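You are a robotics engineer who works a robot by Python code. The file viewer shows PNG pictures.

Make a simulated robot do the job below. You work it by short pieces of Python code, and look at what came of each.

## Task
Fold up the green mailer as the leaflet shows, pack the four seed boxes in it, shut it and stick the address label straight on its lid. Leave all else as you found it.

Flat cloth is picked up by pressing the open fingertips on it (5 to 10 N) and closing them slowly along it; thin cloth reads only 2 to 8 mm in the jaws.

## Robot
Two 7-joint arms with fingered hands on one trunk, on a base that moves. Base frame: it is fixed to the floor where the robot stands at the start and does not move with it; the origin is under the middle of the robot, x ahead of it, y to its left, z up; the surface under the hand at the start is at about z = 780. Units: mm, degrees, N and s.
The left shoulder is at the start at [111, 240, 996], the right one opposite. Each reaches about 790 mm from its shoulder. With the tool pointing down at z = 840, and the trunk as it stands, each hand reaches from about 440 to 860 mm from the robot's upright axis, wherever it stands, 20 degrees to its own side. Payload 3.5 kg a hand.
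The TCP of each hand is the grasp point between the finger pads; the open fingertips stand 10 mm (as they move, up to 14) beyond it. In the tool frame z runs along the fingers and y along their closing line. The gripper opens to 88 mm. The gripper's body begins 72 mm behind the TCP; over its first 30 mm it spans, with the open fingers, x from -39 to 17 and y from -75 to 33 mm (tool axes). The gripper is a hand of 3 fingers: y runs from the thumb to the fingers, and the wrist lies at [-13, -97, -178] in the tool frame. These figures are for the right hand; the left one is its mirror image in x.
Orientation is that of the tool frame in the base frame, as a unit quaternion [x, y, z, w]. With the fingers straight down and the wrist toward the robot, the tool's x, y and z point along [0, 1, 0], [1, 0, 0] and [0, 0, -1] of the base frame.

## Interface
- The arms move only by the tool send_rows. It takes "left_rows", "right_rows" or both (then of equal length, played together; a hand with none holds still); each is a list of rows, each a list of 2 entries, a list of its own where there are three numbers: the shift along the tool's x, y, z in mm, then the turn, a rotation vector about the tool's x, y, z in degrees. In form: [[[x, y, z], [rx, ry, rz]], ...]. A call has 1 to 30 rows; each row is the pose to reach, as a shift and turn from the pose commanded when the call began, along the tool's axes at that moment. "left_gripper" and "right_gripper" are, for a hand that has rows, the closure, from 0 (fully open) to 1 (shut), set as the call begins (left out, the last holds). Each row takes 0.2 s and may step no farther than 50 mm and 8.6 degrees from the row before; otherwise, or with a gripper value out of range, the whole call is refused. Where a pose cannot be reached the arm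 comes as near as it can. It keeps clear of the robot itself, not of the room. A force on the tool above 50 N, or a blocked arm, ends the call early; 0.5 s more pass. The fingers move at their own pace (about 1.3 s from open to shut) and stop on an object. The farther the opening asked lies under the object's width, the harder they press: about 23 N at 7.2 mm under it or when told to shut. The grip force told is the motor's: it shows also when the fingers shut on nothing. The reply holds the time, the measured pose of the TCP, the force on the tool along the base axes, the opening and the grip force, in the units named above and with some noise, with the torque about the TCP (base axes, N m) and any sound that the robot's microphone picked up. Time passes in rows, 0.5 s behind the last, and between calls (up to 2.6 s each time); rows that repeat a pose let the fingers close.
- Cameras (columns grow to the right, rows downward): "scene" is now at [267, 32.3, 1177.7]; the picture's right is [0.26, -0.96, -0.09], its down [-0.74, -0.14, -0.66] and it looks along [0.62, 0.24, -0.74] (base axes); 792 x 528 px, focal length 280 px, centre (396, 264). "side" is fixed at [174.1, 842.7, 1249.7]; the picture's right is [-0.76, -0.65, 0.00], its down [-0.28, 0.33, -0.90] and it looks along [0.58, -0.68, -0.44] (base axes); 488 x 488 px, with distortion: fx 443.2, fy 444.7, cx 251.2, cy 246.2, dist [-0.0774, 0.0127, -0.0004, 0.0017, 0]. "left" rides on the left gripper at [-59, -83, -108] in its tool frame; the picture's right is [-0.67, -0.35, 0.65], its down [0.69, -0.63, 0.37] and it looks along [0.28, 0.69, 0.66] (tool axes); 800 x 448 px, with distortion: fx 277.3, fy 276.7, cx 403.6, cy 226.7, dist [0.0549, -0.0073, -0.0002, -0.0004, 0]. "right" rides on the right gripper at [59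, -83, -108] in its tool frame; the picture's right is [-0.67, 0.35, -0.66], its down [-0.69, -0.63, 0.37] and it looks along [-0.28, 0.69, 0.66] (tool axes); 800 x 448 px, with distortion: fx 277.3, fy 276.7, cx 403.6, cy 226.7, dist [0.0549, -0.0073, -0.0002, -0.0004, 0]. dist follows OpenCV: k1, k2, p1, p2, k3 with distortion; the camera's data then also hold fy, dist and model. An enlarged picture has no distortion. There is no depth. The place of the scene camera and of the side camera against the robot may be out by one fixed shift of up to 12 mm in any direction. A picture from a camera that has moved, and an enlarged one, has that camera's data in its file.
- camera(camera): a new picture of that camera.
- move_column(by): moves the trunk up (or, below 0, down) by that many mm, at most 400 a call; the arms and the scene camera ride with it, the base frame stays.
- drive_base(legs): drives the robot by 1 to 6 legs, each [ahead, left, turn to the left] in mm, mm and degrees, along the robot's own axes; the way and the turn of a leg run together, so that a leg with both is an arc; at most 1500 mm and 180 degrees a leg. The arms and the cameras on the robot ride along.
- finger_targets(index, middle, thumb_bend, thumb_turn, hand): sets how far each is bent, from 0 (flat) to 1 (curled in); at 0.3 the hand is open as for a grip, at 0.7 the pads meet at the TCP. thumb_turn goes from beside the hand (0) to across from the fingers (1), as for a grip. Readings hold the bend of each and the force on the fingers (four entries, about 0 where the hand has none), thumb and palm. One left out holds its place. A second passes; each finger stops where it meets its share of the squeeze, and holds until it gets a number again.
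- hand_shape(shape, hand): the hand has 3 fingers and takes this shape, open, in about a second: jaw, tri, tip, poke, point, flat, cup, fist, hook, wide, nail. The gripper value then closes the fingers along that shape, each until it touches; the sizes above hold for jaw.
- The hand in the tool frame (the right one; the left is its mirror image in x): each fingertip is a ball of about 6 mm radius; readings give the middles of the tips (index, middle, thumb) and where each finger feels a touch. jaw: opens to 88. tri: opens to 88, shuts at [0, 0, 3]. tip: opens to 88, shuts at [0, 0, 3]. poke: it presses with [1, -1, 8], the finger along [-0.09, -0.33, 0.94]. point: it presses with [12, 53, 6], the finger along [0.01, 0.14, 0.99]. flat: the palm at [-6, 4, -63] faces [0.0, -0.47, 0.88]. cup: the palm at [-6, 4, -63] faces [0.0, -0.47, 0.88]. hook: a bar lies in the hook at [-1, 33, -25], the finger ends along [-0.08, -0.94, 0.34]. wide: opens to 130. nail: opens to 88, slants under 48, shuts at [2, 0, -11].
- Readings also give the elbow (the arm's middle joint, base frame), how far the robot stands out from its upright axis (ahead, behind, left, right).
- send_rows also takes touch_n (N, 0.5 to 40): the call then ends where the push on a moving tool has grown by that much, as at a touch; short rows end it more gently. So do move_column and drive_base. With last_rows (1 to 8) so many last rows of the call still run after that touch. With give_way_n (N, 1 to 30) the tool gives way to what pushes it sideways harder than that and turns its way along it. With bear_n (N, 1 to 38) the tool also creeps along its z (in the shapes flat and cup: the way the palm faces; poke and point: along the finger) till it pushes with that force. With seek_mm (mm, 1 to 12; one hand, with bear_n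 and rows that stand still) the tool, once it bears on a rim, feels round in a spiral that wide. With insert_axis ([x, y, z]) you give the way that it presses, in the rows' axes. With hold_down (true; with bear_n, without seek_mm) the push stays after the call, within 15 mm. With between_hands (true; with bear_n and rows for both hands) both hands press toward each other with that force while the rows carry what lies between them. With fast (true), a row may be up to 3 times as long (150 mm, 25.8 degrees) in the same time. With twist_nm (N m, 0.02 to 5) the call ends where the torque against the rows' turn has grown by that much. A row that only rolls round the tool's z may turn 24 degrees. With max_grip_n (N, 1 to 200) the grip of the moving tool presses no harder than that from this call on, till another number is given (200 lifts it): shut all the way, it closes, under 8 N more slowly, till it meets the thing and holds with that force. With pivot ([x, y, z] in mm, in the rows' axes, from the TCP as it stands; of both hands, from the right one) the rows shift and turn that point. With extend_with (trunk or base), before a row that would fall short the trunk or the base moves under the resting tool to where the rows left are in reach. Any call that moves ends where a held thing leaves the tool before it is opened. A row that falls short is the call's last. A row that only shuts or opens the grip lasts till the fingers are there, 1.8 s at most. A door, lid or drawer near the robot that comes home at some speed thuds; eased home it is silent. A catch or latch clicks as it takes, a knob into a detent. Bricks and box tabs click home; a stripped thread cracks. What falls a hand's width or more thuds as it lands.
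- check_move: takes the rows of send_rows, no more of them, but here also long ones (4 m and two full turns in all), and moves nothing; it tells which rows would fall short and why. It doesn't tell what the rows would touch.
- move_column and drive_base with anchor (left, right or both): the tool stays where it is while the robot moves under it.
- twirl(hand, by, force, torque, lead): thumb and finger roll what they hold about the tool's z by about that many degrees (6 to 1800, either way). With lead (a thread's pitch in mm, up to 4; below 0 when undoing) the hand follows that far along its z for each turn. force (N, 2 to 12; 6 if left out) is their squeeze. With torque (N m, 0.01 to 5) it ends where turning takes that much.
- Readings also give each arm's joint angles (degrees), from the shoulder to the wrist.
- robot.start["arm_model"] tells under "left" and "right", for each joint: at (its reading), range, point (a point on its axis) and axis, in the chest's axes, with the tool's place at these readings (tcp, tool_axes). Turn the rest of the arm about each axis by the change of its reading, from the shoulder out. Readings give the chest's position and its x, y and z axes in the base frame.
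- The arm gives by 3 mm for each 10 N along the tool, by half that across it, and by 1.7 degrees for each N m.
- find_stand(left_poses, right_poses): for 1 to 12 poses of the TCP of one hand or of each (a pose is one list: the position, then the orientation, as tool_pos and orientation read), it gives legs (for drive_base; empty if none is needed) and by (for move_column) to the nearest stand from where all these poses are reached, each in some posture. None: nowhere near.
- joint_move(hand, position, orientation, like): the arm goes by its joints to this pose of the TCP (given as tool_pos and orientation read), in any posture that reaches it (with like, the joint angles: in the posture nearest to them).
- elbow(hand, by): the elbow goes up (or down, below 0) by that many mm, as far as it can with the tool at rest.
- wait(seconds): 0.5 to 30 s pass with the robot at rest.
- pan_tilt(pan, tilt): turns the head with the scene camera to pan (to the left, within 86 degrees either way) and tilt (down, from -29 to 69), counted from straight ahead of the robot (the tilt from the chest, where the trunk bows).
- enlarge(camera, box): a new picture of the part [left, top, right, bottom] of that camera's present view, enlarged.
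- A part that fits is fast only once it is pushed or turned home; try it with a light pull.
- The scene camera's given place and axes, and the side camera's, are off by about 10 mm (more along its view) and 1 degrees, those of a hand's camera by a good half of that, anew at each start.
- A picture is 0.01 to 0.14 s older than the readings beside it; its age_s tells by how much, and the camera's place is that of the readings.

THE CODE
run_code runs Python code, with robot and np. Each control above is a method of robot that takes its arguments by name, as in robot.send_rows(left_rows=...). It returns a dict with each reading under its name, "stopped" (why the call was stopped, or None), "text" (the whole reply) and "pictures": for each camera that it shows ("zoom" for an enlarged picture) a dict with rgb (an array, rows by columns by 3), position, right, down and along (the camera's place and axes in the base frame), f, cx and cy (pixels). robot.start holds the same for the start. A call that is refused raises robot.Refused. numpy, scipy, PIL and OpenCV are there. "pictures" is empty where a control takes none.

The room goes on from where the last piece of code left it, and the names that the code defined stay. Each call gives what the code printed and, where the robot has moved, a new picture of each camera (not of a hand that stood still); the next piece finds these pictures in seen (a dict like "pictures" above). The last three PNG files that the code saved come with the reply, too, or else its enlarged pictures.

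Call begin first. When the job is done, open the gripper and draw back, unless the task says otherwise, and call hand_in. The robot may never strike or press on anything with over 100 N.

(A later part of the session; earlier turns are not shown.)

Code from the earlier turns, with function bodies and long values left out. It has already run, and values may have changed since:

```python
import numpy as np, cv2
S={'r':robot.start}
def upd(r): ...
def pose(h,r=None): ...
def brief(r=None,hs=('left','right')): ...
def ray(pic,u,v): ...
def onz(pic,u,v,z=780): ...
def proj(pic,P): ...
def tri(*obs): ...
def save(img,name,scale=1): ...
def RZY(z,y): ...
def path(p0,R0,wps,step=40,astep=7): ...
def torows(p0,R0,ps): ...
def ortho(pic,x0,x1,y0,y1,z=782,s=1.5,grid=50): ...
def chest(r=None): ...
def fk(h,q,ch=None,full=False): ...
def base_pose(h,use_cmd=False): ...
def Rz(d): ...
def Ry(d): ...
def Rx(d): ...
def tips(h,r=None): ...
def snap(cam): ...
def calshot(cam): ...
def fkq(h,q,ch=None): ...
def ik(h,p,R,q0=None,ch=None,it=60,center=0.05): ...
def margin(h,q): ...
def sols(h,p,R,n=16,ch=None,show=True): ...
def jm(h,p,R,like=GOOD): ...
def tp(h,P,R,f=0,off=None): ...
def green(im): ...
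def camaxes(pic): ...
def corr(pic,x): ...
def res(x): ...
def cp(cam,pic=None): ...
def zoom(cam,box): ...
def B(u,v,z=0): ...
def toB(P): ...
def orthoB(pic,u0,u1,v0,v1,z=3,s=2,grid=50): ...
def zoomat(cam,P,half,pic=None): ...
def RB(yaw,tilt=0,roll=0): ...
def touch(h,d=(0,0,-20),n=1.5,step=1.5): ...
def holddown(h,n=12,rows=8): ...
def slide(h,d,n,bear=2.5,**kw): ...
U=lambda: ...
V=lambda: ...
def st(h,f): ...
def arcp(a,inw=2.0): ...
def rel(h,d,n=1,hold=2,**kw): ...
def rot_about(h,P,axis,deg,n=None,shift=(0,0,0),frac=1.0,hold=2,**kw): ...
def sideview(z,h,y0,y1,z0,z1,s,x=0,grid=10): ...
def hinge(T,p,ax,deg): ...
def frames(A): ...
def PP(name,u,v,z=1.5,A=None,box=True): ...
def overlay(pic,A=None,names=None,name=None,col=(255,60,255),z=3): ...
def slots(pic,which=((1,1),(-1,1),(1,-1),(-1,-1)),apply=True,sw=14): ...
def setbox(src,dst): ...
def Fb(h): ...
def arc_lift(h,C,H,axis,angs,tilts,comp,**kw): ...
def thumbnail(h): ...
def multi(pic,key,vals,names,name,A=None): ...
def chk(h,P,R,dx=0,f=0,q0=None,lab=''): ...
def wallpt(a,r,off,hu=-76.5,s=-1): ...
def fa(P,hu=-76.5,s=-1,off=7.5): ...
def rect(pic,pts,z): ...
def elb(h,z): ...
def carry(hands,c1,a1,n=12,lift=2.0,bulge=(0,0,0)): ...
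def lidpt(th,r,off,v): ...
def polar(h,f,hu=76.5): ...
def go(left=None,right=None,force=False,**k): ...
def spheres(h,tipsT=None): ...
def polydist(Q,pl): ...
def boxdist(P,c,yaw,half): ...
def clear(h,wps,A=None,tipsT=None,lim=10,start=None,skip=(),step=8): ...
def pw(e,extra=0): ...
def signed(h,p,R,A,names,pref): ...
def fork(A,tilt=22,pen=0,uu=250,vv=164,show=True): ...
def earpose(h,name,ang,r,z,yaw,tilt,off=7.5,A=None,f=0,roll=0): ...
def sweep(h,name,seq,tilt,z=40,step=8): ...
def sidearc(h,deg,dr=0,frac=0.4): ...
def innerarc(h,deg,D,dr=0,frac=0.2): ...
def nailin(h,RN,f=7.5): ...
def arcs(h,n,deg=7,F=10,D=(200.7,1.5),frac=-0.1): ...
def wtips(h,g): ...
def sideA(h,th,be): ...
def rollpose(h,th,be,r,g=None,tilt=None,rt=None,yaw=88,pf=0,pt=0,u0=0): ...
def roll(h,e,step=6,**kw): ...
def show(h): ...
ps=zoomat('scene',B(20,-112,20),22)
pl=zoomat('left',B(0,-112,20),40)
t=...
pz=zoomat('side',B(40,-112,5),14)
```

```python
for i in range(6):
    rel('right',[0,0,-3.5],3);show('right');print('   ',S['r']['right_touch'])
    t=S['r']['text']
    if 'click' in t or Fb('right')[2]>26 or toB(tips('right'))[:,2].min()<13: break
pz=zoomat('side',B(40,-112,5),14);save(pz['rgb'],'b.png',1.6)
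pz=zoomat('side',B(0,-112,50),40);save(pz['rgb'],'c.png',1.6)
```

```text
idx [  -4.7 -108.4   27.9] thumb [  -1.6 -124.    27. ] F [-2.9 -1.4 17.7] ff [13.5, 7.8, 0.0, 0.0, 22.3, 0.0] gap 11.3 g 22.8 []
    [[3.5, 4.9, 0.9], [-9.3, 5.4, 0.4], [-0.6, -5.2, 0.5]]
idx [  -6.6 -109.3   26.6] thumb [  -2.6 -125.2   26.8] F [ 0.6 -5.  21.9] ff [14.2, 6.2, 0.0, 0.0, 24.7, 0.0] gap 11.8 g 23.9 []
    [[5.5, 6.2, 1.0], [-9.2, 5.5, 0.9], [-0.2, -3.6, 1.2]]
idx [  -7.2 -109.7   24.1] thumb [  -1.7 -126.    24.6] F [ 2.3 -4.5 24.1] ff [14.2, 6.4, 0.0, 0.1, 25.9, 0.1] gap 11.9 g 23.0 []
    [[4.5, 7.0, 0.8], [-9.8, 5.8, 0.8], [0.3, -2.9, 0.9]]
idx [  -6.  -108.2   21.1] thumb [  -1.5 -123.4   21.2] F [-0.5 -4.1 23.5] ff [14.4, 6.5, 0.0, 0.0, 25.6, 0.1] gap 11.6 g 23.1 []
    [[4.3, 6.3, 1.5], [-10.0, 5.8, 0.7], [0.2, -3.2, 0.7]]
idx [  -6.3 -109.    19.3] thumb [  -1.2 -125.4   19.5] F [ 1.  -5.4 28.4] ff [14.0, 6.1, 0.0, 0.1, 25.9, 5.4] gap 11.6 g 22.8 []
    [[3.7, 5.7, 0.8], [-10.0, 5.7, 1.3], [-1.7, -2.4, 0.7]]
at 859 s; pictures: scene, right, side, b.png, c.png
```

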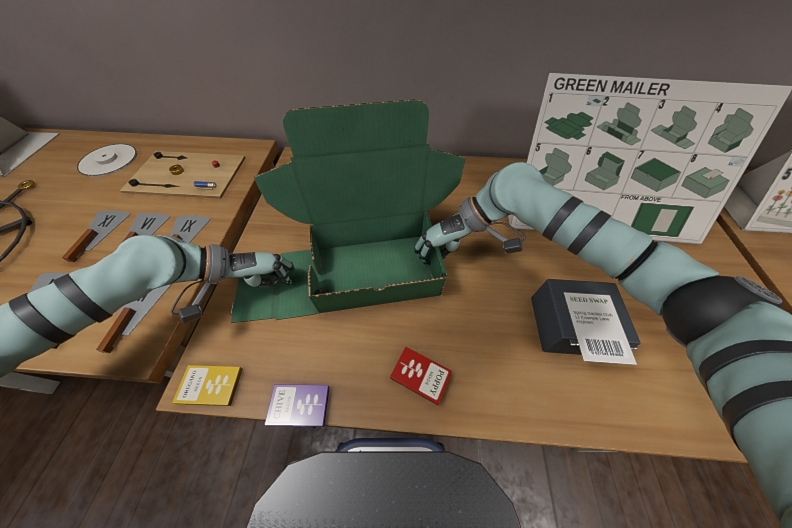

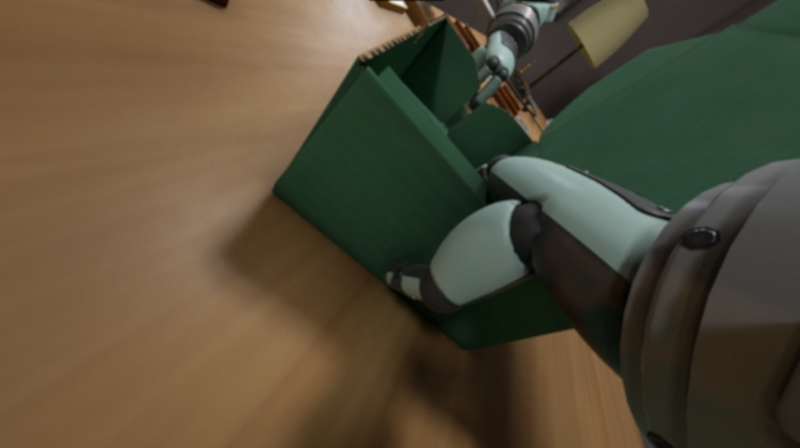

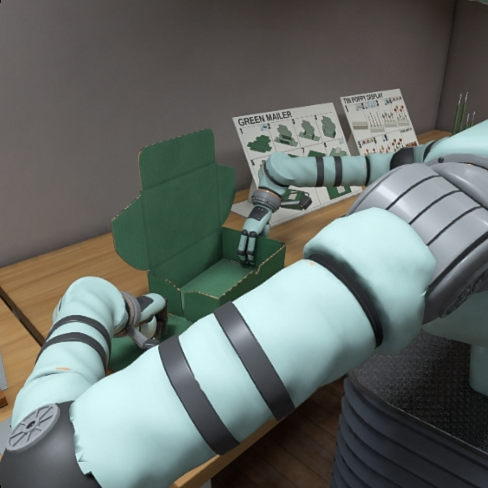

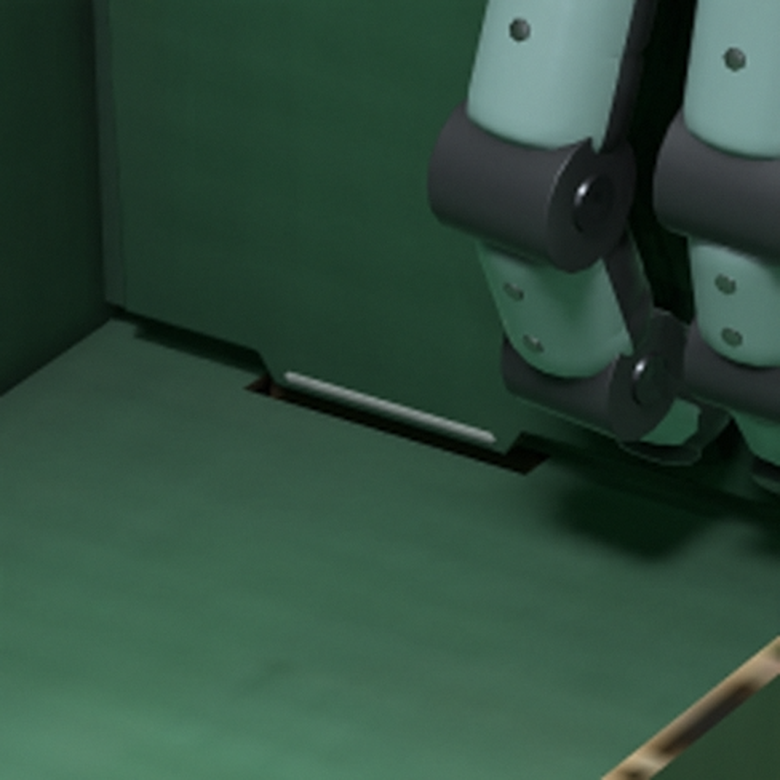

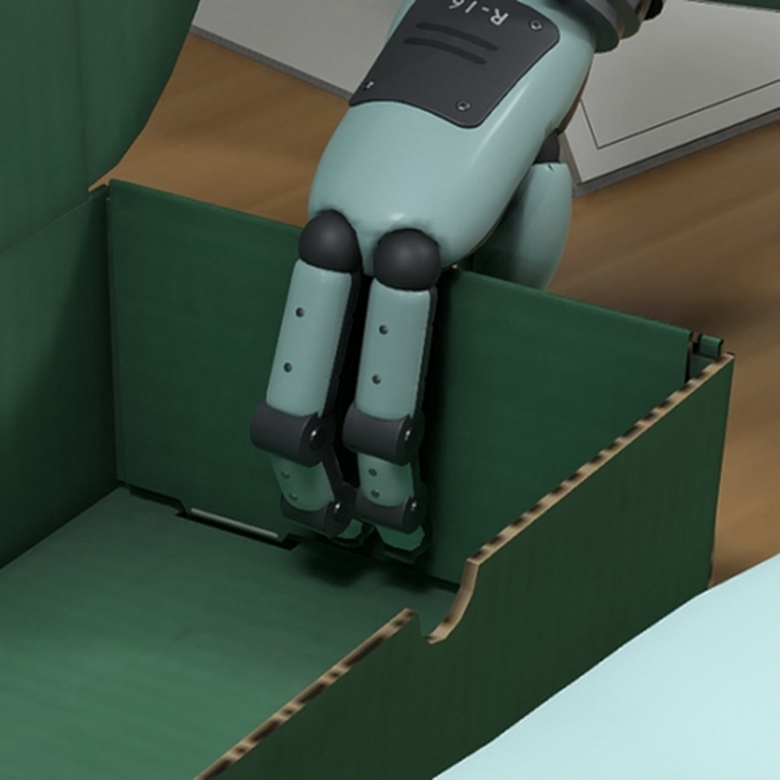

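```python
for i in range(3):
    rel('right',[0,0,-2],3);show('right')
    t=S['r']['text']
    if 'click' in t or Fb('right')[2]>38: break
pz=zoomat('side',B(40,-112,5),14);save(pz['rgb'],'b.png',1.6)
pz=zoomat('scene',B(-70,-118,70),12);save(pz['rgb'],'c.png')
pz=zoomat('right',B(-70,-118,75),40);save(pz['rgb'],'a.png')
```

```text
idx [  -5.7 -109.9   18.2] thumb [  -0.7 -125.5   18.3] F [ 0.6 -5.2 31.9] ff [13.1, 5.1, 0.0, 0.0, 26.3, 9.5] gap 11.7 g 22.9 []
idx [  -6.  -110.2   18.4] thumb [  -1.1 -125.7   18.2] F [-0.1 -5.  34.4] ff [12.0, 4.7, 0.0, 0.0, 26.9, 12.4] gap 12.1 g 23.4 []
idx [  -6.5 -109.4   15.9] thumb [  -1.5 -125.    14.9] F [ 1.8 -3.  32.5] ff [11.9, 4.7, 0.0, 0.0, 27.0, 13.6] gap 12.1 g 23.1 []
at 862 s; pictures: scene, right, side, b.png, c.png, a.png
```

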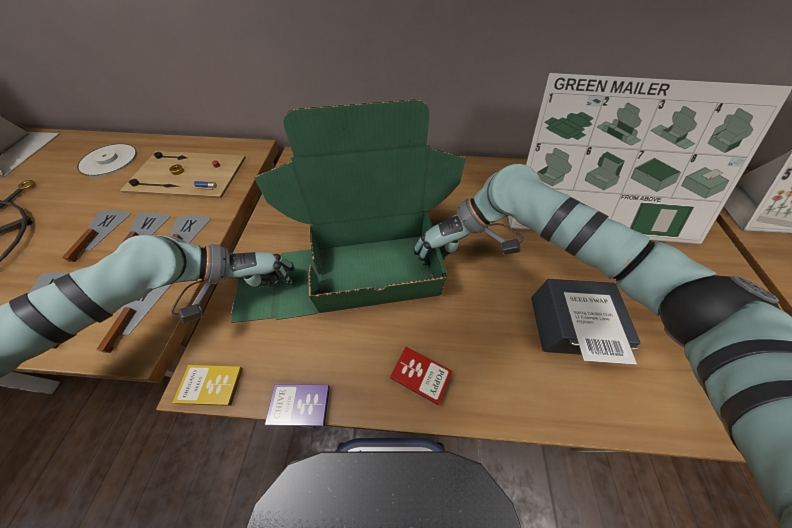

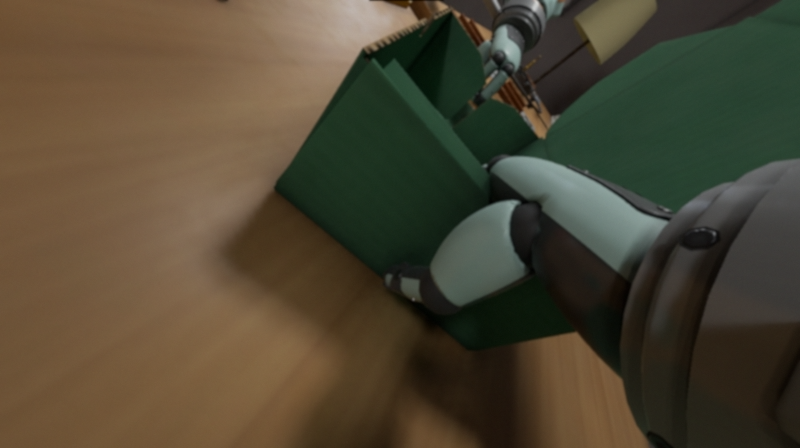

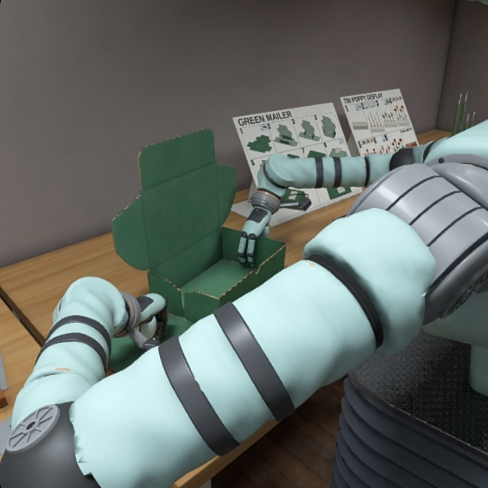

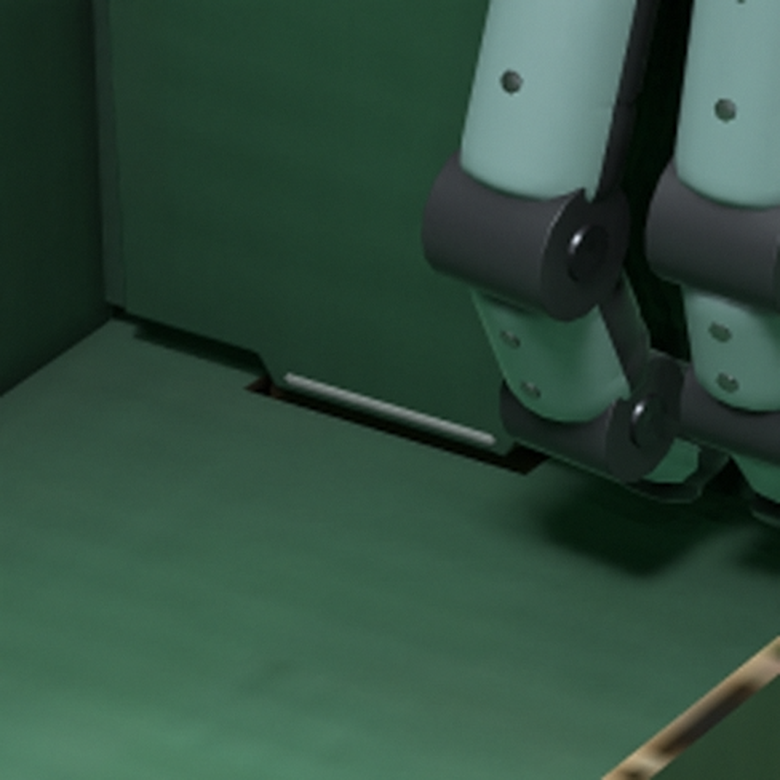

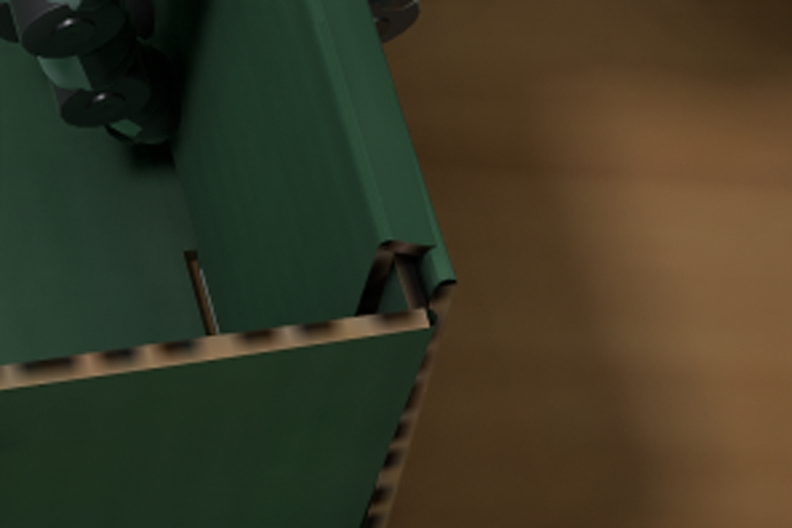

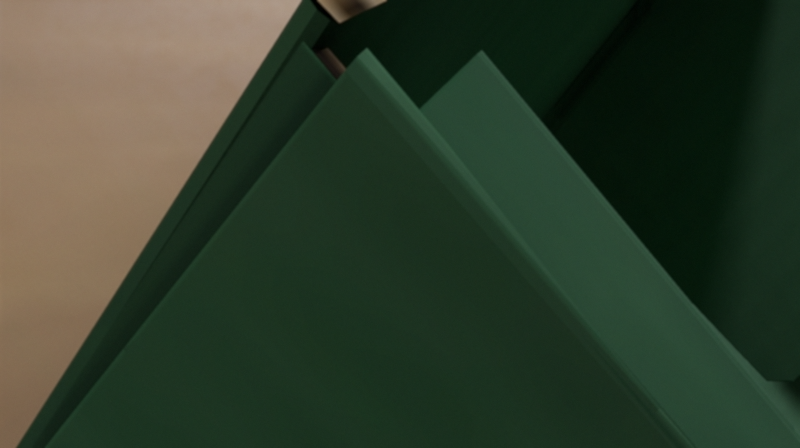

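```python
rel('right',[0,0,4],3,max_grip_n=15);show('right')
pz=zoomat('side',B(40,-112,5),14);save(pz['rgb'],'a.png',1.6)
rel('right',[0,0,0],2,hold=3,max_grip_n=9);show('right')
pz=zoomat('side',B(40,-112,5),14);save(pz['rgb'],'b.png',1.6)
pz=zoomat('scene',B(-50,-114,30),12);save(pz['rgb'],'c.png')
```

```text
idx [  -6.4 -108.3   15.6] thumb [  -0.7 -125.5   15.6] F [-1.   0.6 23.4] ff [7.4, 2.9, 0.1, 0.0, 16.3, 11.7] gap 11.8 g 15.0 []
idx [  -6.8 -107.7   12.9] thumb [  -1.4 -126.8   11. ] F [ 0.9  2.6 20.8] ff [3.0, 0.6, 0.1, 0.1, 9.1, 14.9] gap 11.5 g 9.4 []
at 865 s; pictures: scene, side, a.png, b.png, c.png
```

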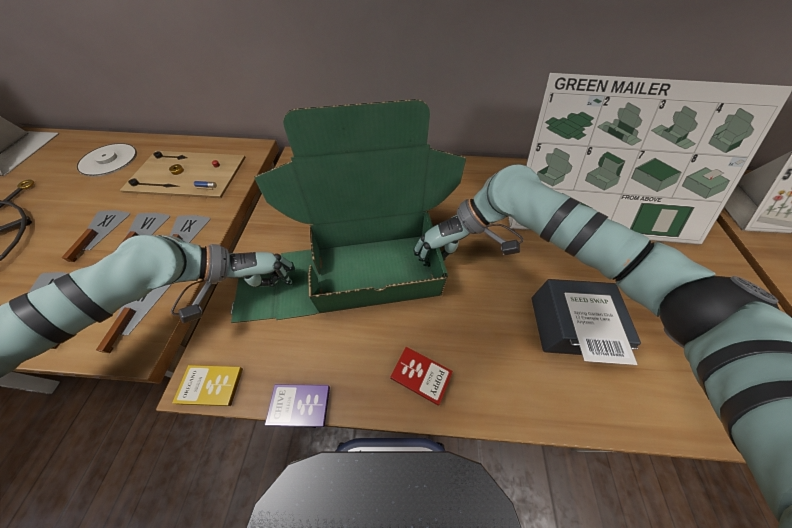

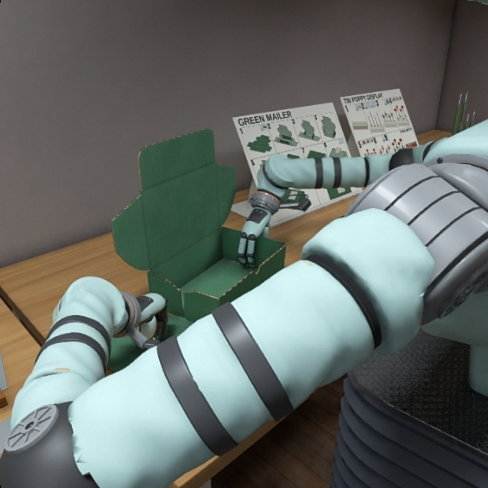

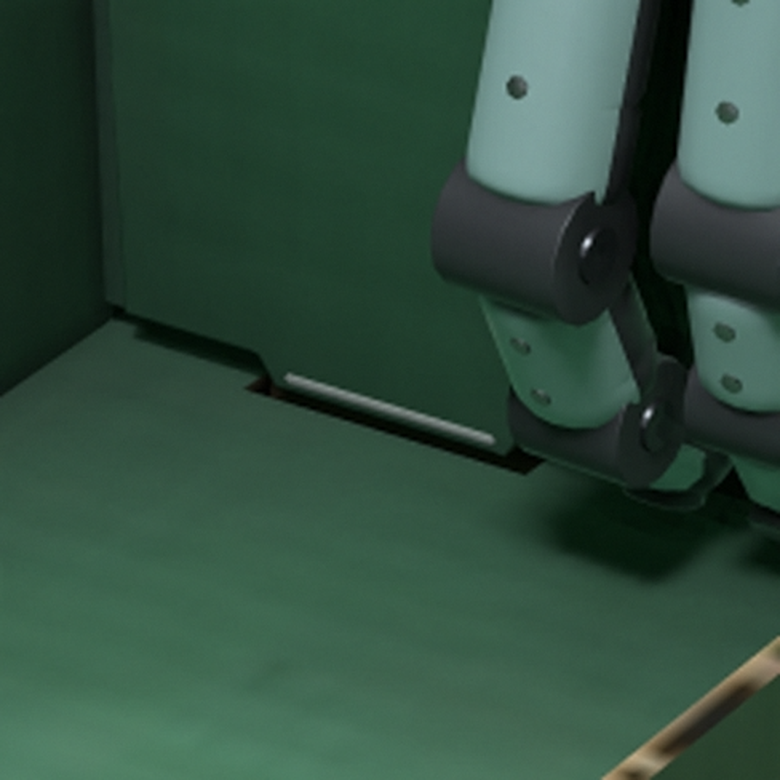

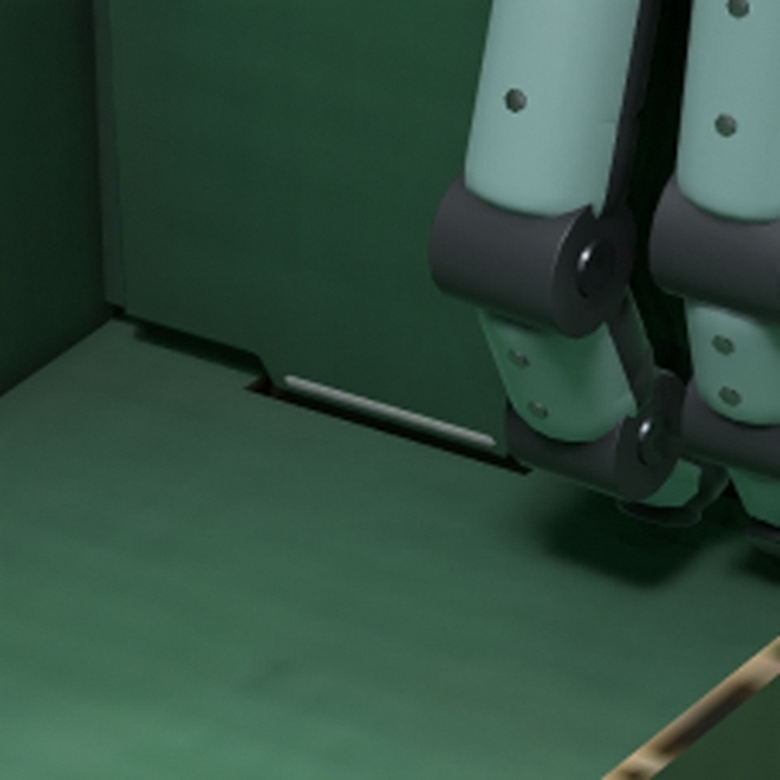

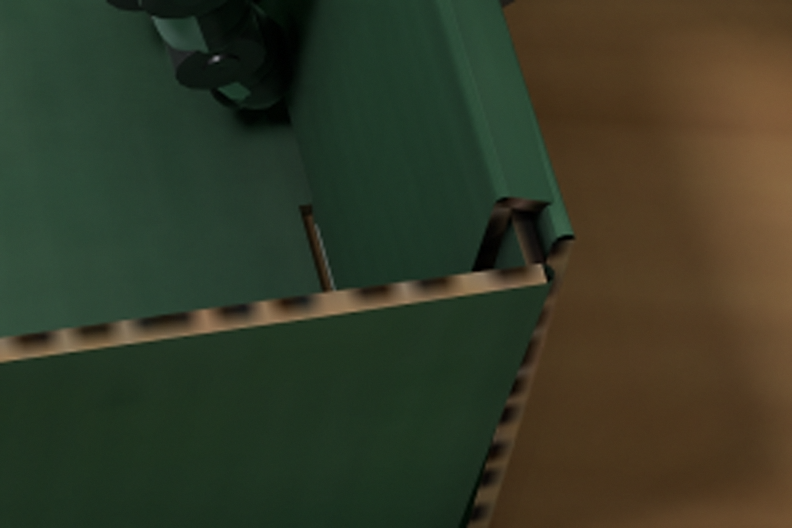

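```python
def tabpic(name=None):
    pz=zoomat('side',B(42,-114,5),10);im=pz['rgb'].astype(float)
    return np.clip((im/255)**0.6*255*1.2,0,255)
ims=[tabpic()]
for i in range(3):
    rel('right',[0,0,4],3,max_grip_n=6);show('right');ims.append(tabpic())
save(np.vstack([np.hstack(ims[:2]),np.hstack(ims[2:])]),'a.png')
```

```text
idx [  -7.2 -107.6   13.2] thumb [  -1.8 -126.7   11.3] F [ 0.5  1.8 12.4] ff [1.1, 0.0, 0.1, 0.1, 4.8, 10.7] gap 10.7 g 6.2 []
idx [  -5.4 -108.3   14.5] thumb [   0.  -127.4   12.6] F [-1.1  4.3  3.3] ff [1.9, 0.5, 0.1, 0.1, 4.0, 7.7] gap 10.7 g 6.5 []
idx [  -7.  -109.3   15.2] thumb [  -1.6 -128.1   14.1] F [1.6 3.6 0.4] ff [2.6, 0.7, 0.0, 0.0, 3.2, 3.8] gap 10.5 g 5.8 []
at 869 s; pictures: scene, side, a.png
```

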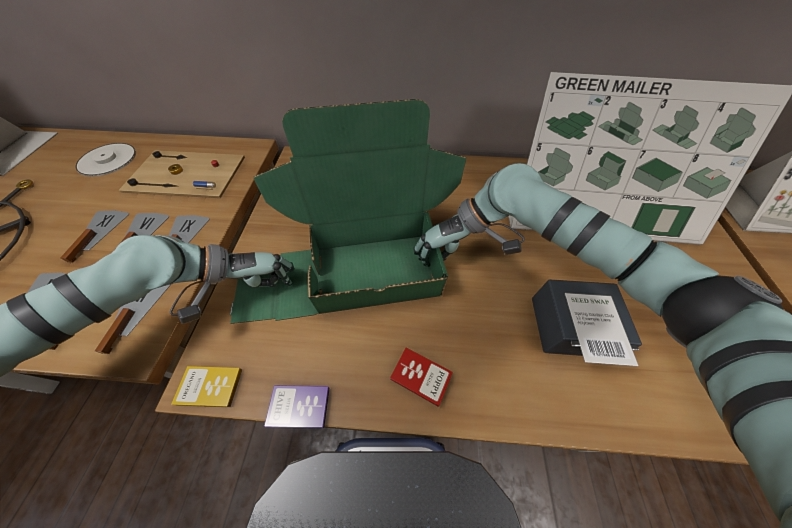

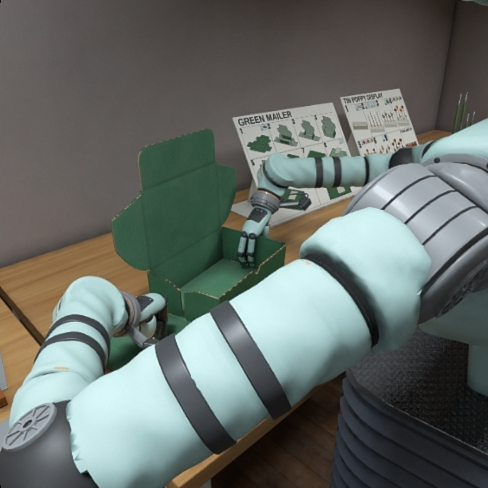

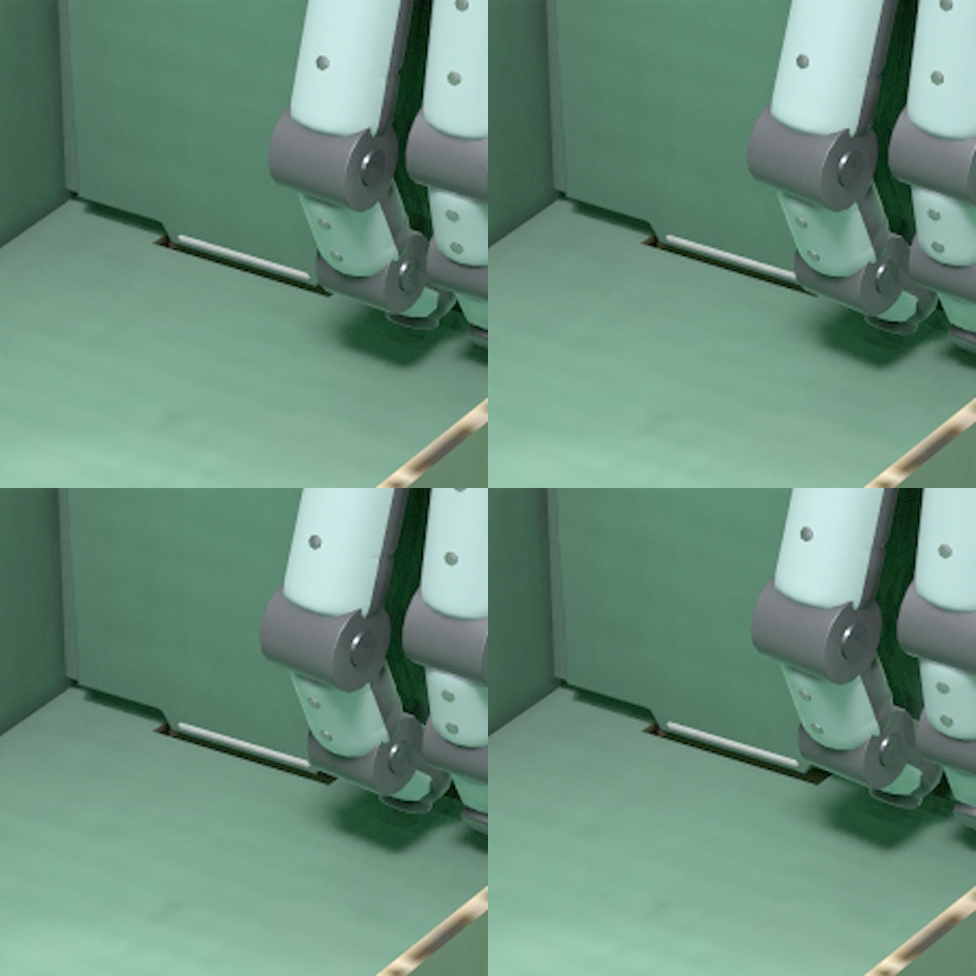

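```python
b=S['r']['right_bend'];print(b)
rel('right',[0,1.5,-2],2);show('right')
upd(robot.finger_targets(index=b[0]-0.035,middle=b[1]-0.035,hand='right'));show('right');print(S['r']['right_bend'])
ims=[tabpic()]
rel('right',[0,0,-4],3);show('right');ims.append(tabpic())
save(np.hstack(ims),'a.png')
pz=zoomat('scene',B(-50,-114,30),12);save(np.clip((pz['rgb']/255)**0.6*300,0,255),'c.png')
```

```text
[0.69, 0.67, 0.65, 1.0]
idx [  -6.4 -108.8   14. ] thumb [  -1.  -127.7   12.9] F [0.8 1.4 3.8] ff [2.2, 0.6, 0.0, 0.1, 4.4, 4.9] gap 10.6 g 5.7 []
idx [  -7.  -103.4   14.9] thumb [  -2.5 -127.7   13.7] F [0.3 0.6 3.8] ff [0.4, 0.5, 0.0, 0.0, 3.9, 5.7] gap 9.2 g 5.5 []
[0.63, 0.63, 0.64, 1.0]
idx [  -6.1 -103.3   14.4] thumb [  -1.6 -127.3   12.7] F [1.1 0.3 8.7] ff [0.5, 0.1, 0.0, 0.0, 5.3, 8.4] gap 8.2 g 6.8 []
at 872 s; pictures: scene, side, a.png, c.png
```

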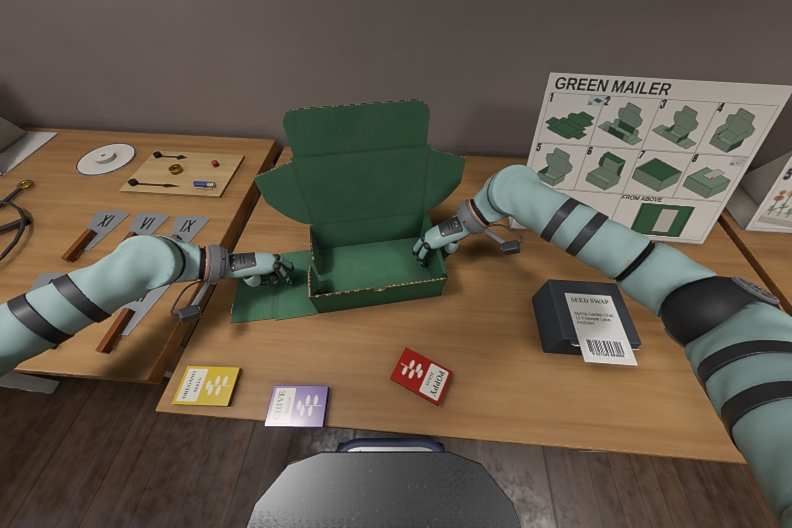

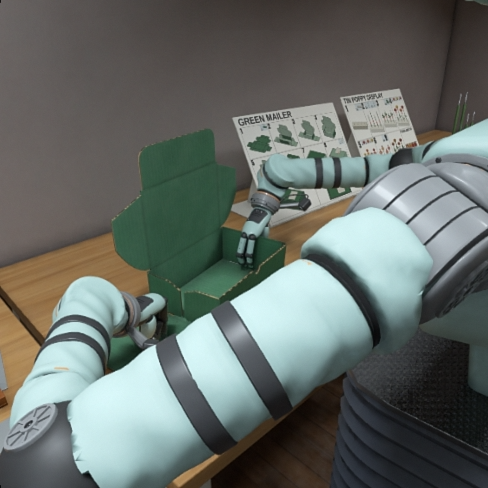

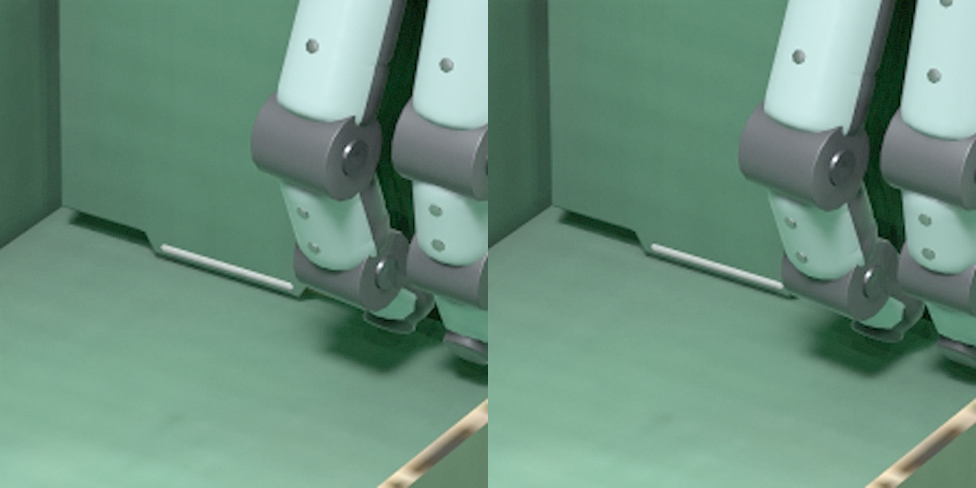

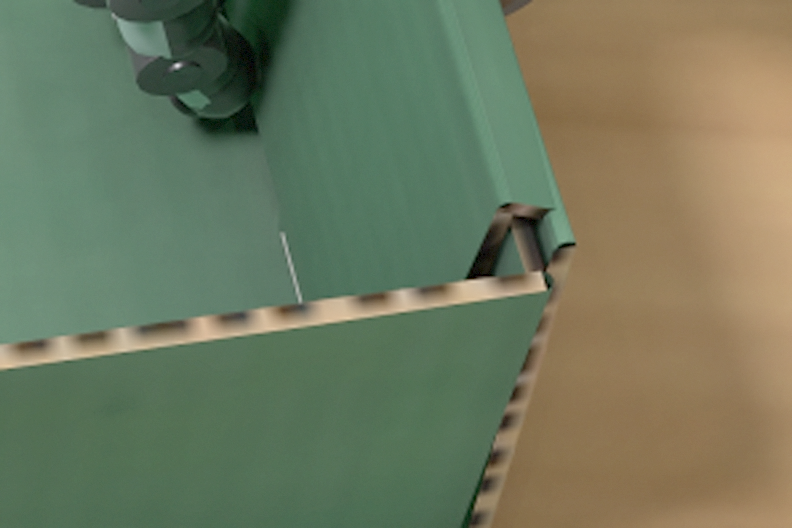

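```python
def bright(im,g=0.6,k=300): return np.clip((np.asarray(im,float)/255)**g*k,0,255)
def jac(pz,P):
    o=proj(pz,B(*P))[0];print('at',o.round(1),'du',(proj(pz,B(*(np.array(P)+[1,0,0])))[0]-o).round(2),'dv',(proj(pz,B(*(np.array(P)+[0,1,0])))[0]-o).round(2),'dz',(proj(pz,B(*(np.array(P)+[0,0,1])))[0]-o).round(2))
P=(-75,-118,78)
pz=zoomat('scene',B(*P),12);jac(pz,P);o=proj(pz,B(*P))[0].astype(int)
save(bright(pz['rgb'])[o[1]-100:o[1]+100,o[0]-130:o[0]+130],'a.png',4);print(o-[130,100])
pz=zoomat('side',B(*P),12);jac(pz,P);o=proj(pz,B(*P))[0].astype(int)
save(bright(pz['rgb'])[o[1]-80:o[1]+80,o[0]-100:o[0]+100],'b.png',5);print(o-[100,80])
pz=zoomat('right',B(*P),40);jac(pz,P);save(bright(pz['rgb'],0.5,330),'c.png')
```

```text
at [404.2 273. ] du [-2.3 -7.7] dv [-8.9  1.2] dz [ 1.4 -4.8]
[274 172]
at [252.2 250.7] du [-6.4 -1.7] dv [-3.4  2.7] dz [ 0.3 -6.5]
[152 170]
at [402.6 223.7] du [12.3 14.3] dv [ 5.5 -3.4] dz [ 10.8 -13.3]
at 872 s; pictures: a.png, b.png, c.png
```

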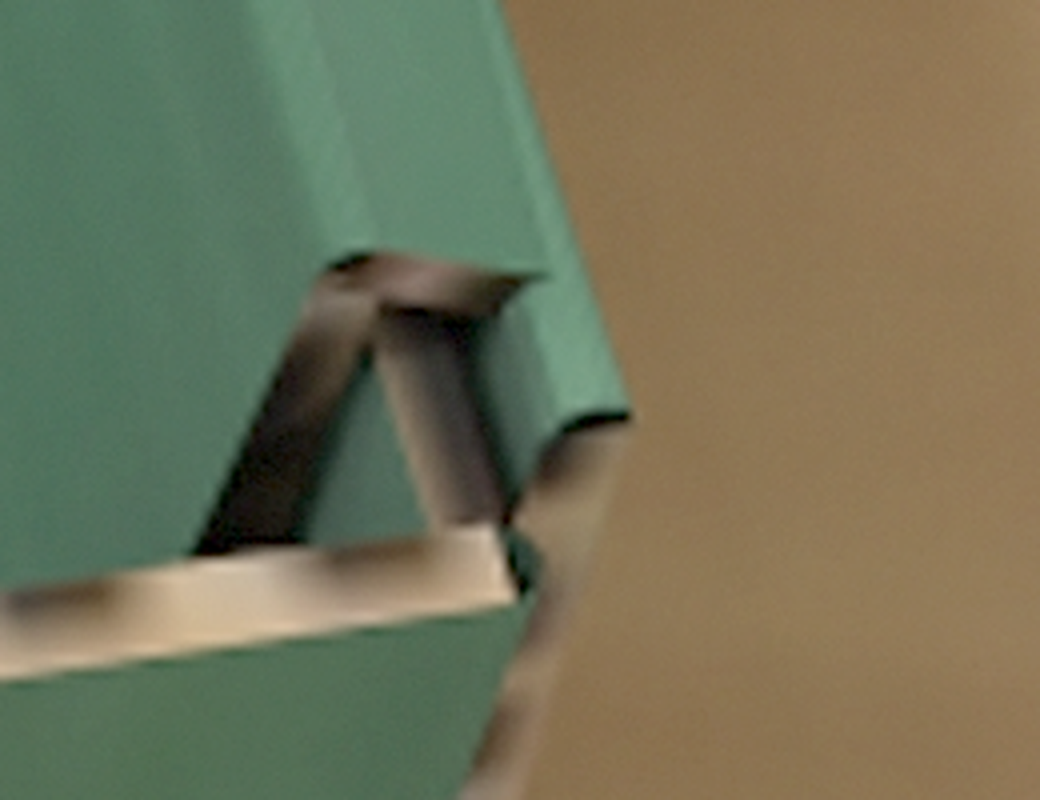

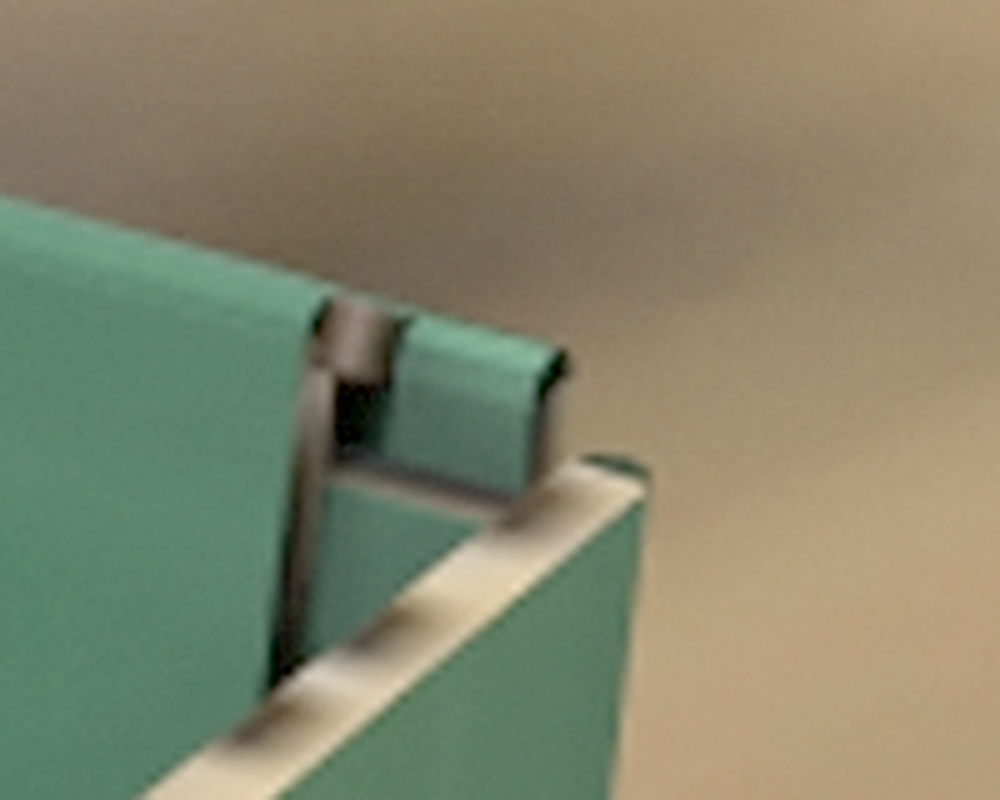

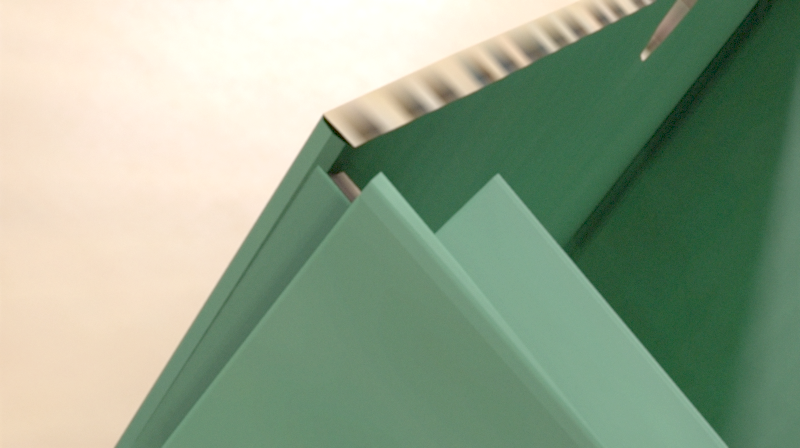

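```python
rel('right',[0,0,-4],3);show('right')
rel('right',[0,0,-3],3);show('right')
ims=[tabpic()]
for bb in (0.65,0.67,0.69):
    upd(robot.finger_targets(index=bb,middle=bb-0.01,hand='right'));show('right');ims.append(tabpic())
    if 'click' in S['r']['text']: break
while len(ims)<4: ims.append(ims[-1]*0)
save(np.vstack([np.hstack(ims[:2]),np.hstack(ims[2:])]),'a.png')
```

```text
idx [  -6.3 -103.6   12.3] thumb [  -3.1 -126.    11.1] F [ 1.  -0.8 13.5] ff [0.6, 0.0, 0.0, 0.1, 6.2, 11.5] gap 7.7 g 9.1 []
idx [  -5.6 -102.7   10.7] thumb [  -1.7 -126.6    8.5] F [ 0.  -0.6 19.3] ff [0.1, 0.0, 0.1, 0.1, 6.8, 16.1] gap 9.4 g 11.2 []
idx [  -6.9 -104.7   10.8] thumb [  -2.4 -126.9    9.9] F [-0.2 -0.8 18.2] ff [2.5, 0.0, 0.0, 0.0, 6.1, 14.4] gap 7.8 g 10.8 []
idx [  -6.8 -104.7   10.9] thumb [  -2.2 -125.8   11.9] F [ 0.6  0.1 18.6] ff [4.1, 4.5, 0.0, 0.1, 6.2, 9.8] gap 7.3 g 11.9 []
idx [  -7.  -104.6   10.9] thumb [  -2.4 -125.7   11.9] F [ 0.7 -0.7 18.1] ff [3.5, 5.7, 0.1, 0.0, 6.1, 9.6] gap 7.3 g 12.6 []
at 878 s; pictures: scene, side, a.png
```

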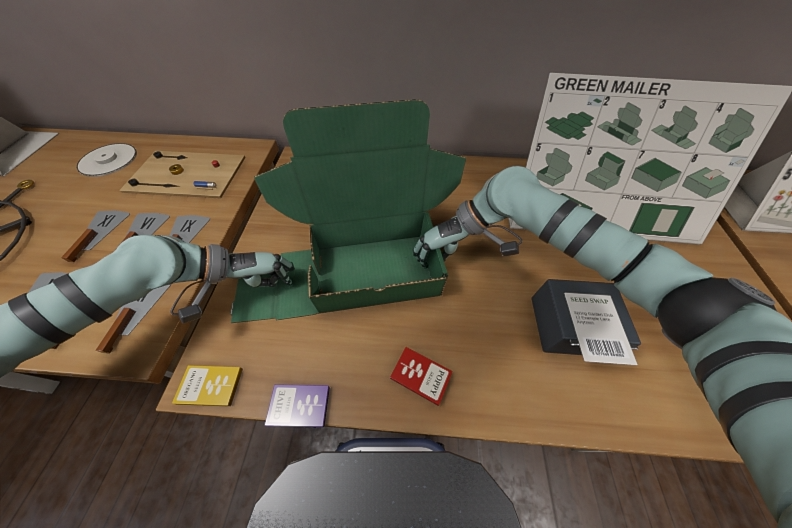

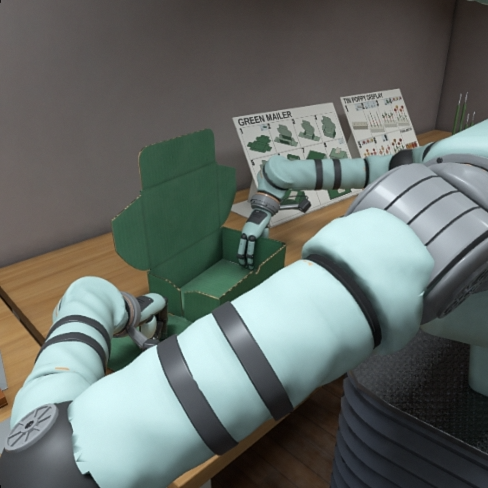

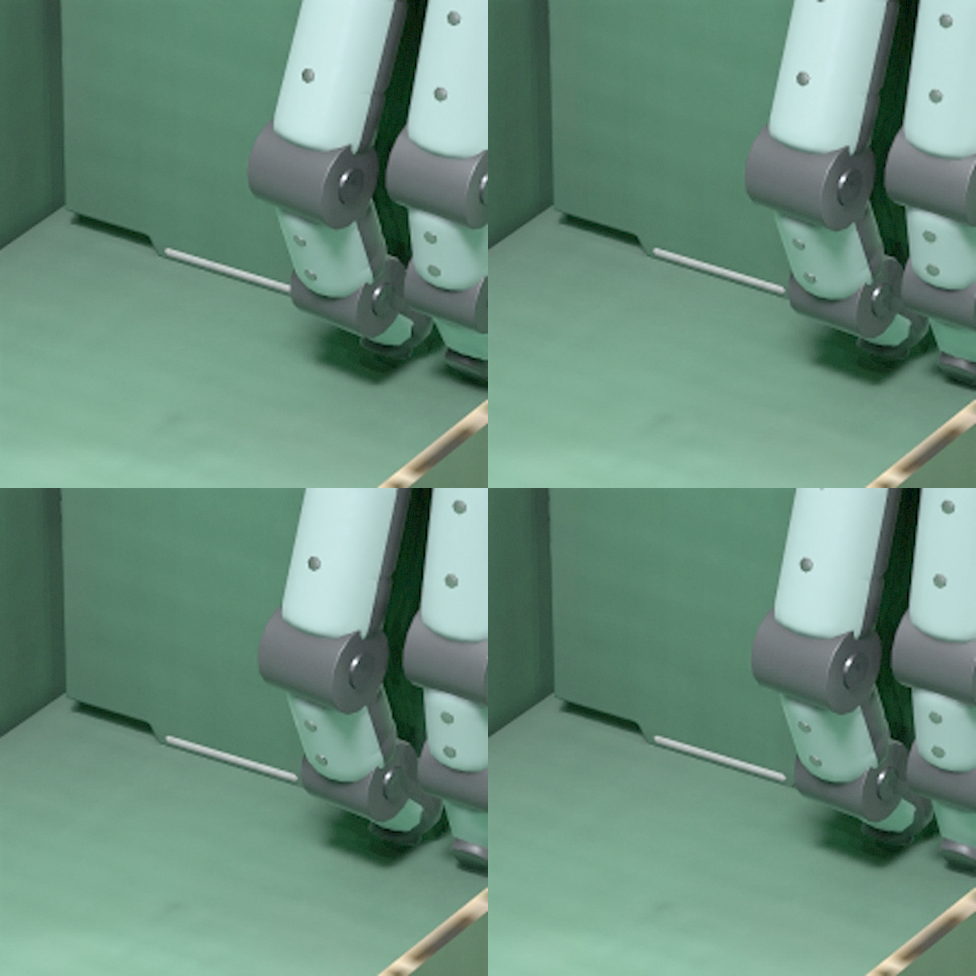

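```python
rel('right',[0,0,10],3);show('right')
upd(robot.finger_targets(index=0.625,middle=0.615,thumb_bend=0.63,hand='right'));show('right')
rel('right',[0,0,14],4);show('right')
T=tips('right');P=(T[0]+T[1]+2*T[2])/4
rot_about('right',P,U(),12,n=6);show('right');print(pose('right')[1].apply([0,0,1]))
save(tabpic(),'a.png')
```

```text
idx [  -6.2 -106.9   11.1] thumb [  -1.5 -128.    12.3] F [-1.2  1.8 -0.7] ff [0.3, 0.5, 0.0, 0.0, 3.1, 4.5] gap 6.7 g 4.4 []
idx [  -5.5 -100.7   13.4] thumb [  -0.4 -131.3   11.8] F [-0.4  2.   0.6] ff [0.0, 0.3, 0.0, 0.1, 0.1, 2.6] gap 15.6 g 1.0 []
idx [  -6.6 -102.8   20.9] thumb [  -1.2 -132.2   19.4] F [0.2 0.7 1.4] ff [0.0, 0.3, 0.0, 0.0, 0.0, 0.0] gap 15.6 g 0.6 []
idx [ -7.6 -97.5  23.7] thumb [  -1.6 -127.5   17. ] F [0.8 5.8 1.7] ff [5.6, 0.4, 0.0, 0.0, 0.2, 0.0] gap 16.0 g 2.8 []
[-0.   0.3 -1. ]
at 884 s; pictures: scene, right, side, a.png
```

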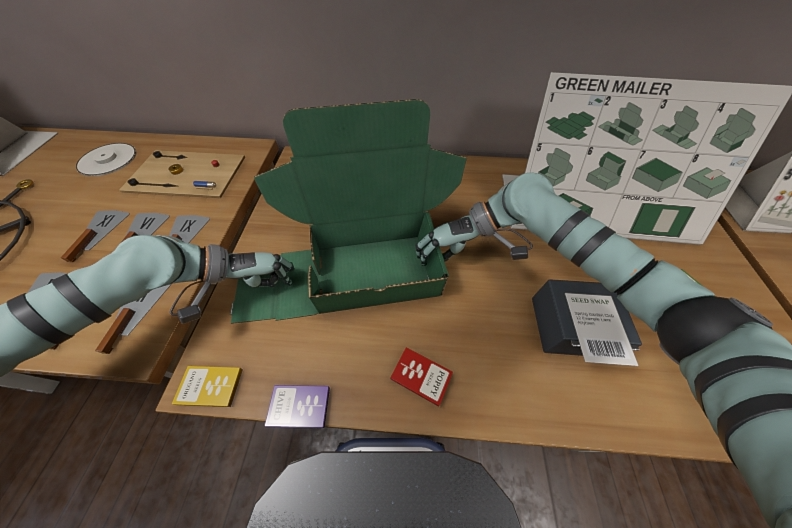

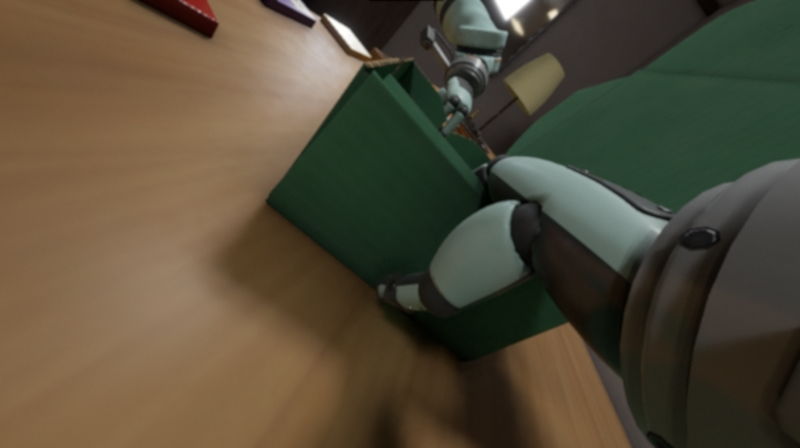

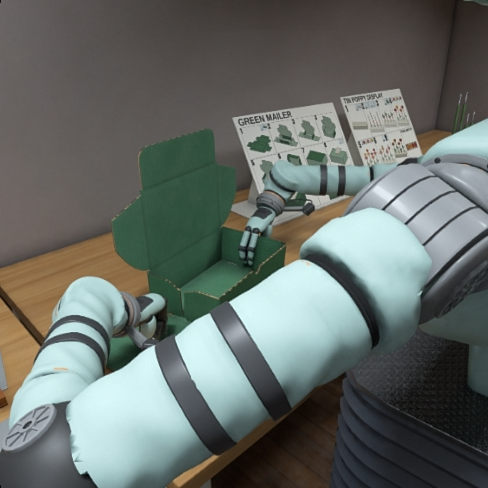

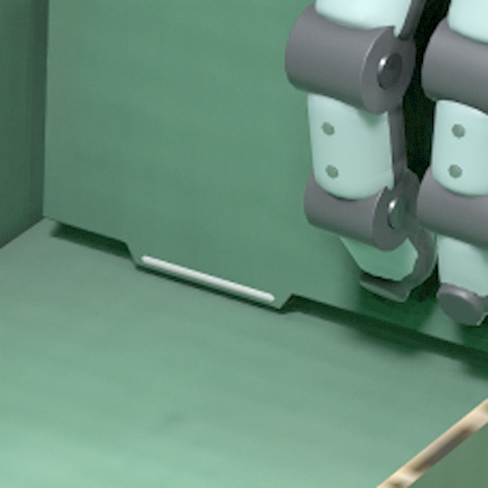

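```python
print(S['r']['right_elbow'])
rot_about('right',tips('right')[2],U(),-3,n=2);show('right');print(S['r']['right_touch'])
elb('right',1000)
for i in range(6):
    rel('right',[0,0,-3],2);show('right')
    if Fb('right')[2]>15 or toB(tips('right'))[:2,2].min()<13: break
print(S['r']['right_touch'])
save(tabpic(),'a.png')
```

```text
[496.4, -97.3, 961.7]
idx [ -8.1 -99.4  22.5] thumb [  -2.1 -129.7   17.1] F [-1.3  0.6  0.8] ff [1.1, 0.2, 0.0, 0.1, 0.1, 0.0] gap 15.7 g 0.5 []
[[8.4, 19.1, -55.7], None, None]
elbow right [511.5, -108.6, 998.1] [63.8, 46.8, -58.9, 77.7, 139.4, -68.7, -55.4]
idx [ -7.7 -99.8  20.6] thumb [  -1.8 -130.1   15.2] F [0. 3. 4.] ff [3.0, 0.2, 0.2, 0.1, 0.1, 1.0] gap 15.7 g 1.7 []
idx [ -8.8 -99.   19.5] thumb [  -2.9 -129.3   14.1] F [1.9 4.  8.3] ff [4.2, 0.2, 0.0, 0.0, 0.1, 4.2] gap 15.7 g 4.7 []
idx [ -8.4 -99.   18.6] thumb [  -2.5 -129.3   13.2] F [-0.5  1.7 13.7] ff [4.0, 0.1, 0.0, 0.0, 0.0, 9.9] gap 15.7 g 7.3 []
idx [ -8.2 -98.8  18.4] thumb [  -2.2 -129.    13. ] F [-0.7  1.3 17.4] ff [4.2, 0.1, 0.0, 0.0, 0.1, 14.0] gap 15.5 g 9.2 []
[[7.9, 18.6, -60.0], None, None]
at 890 s; pictures: scene, right, side, a.png
```

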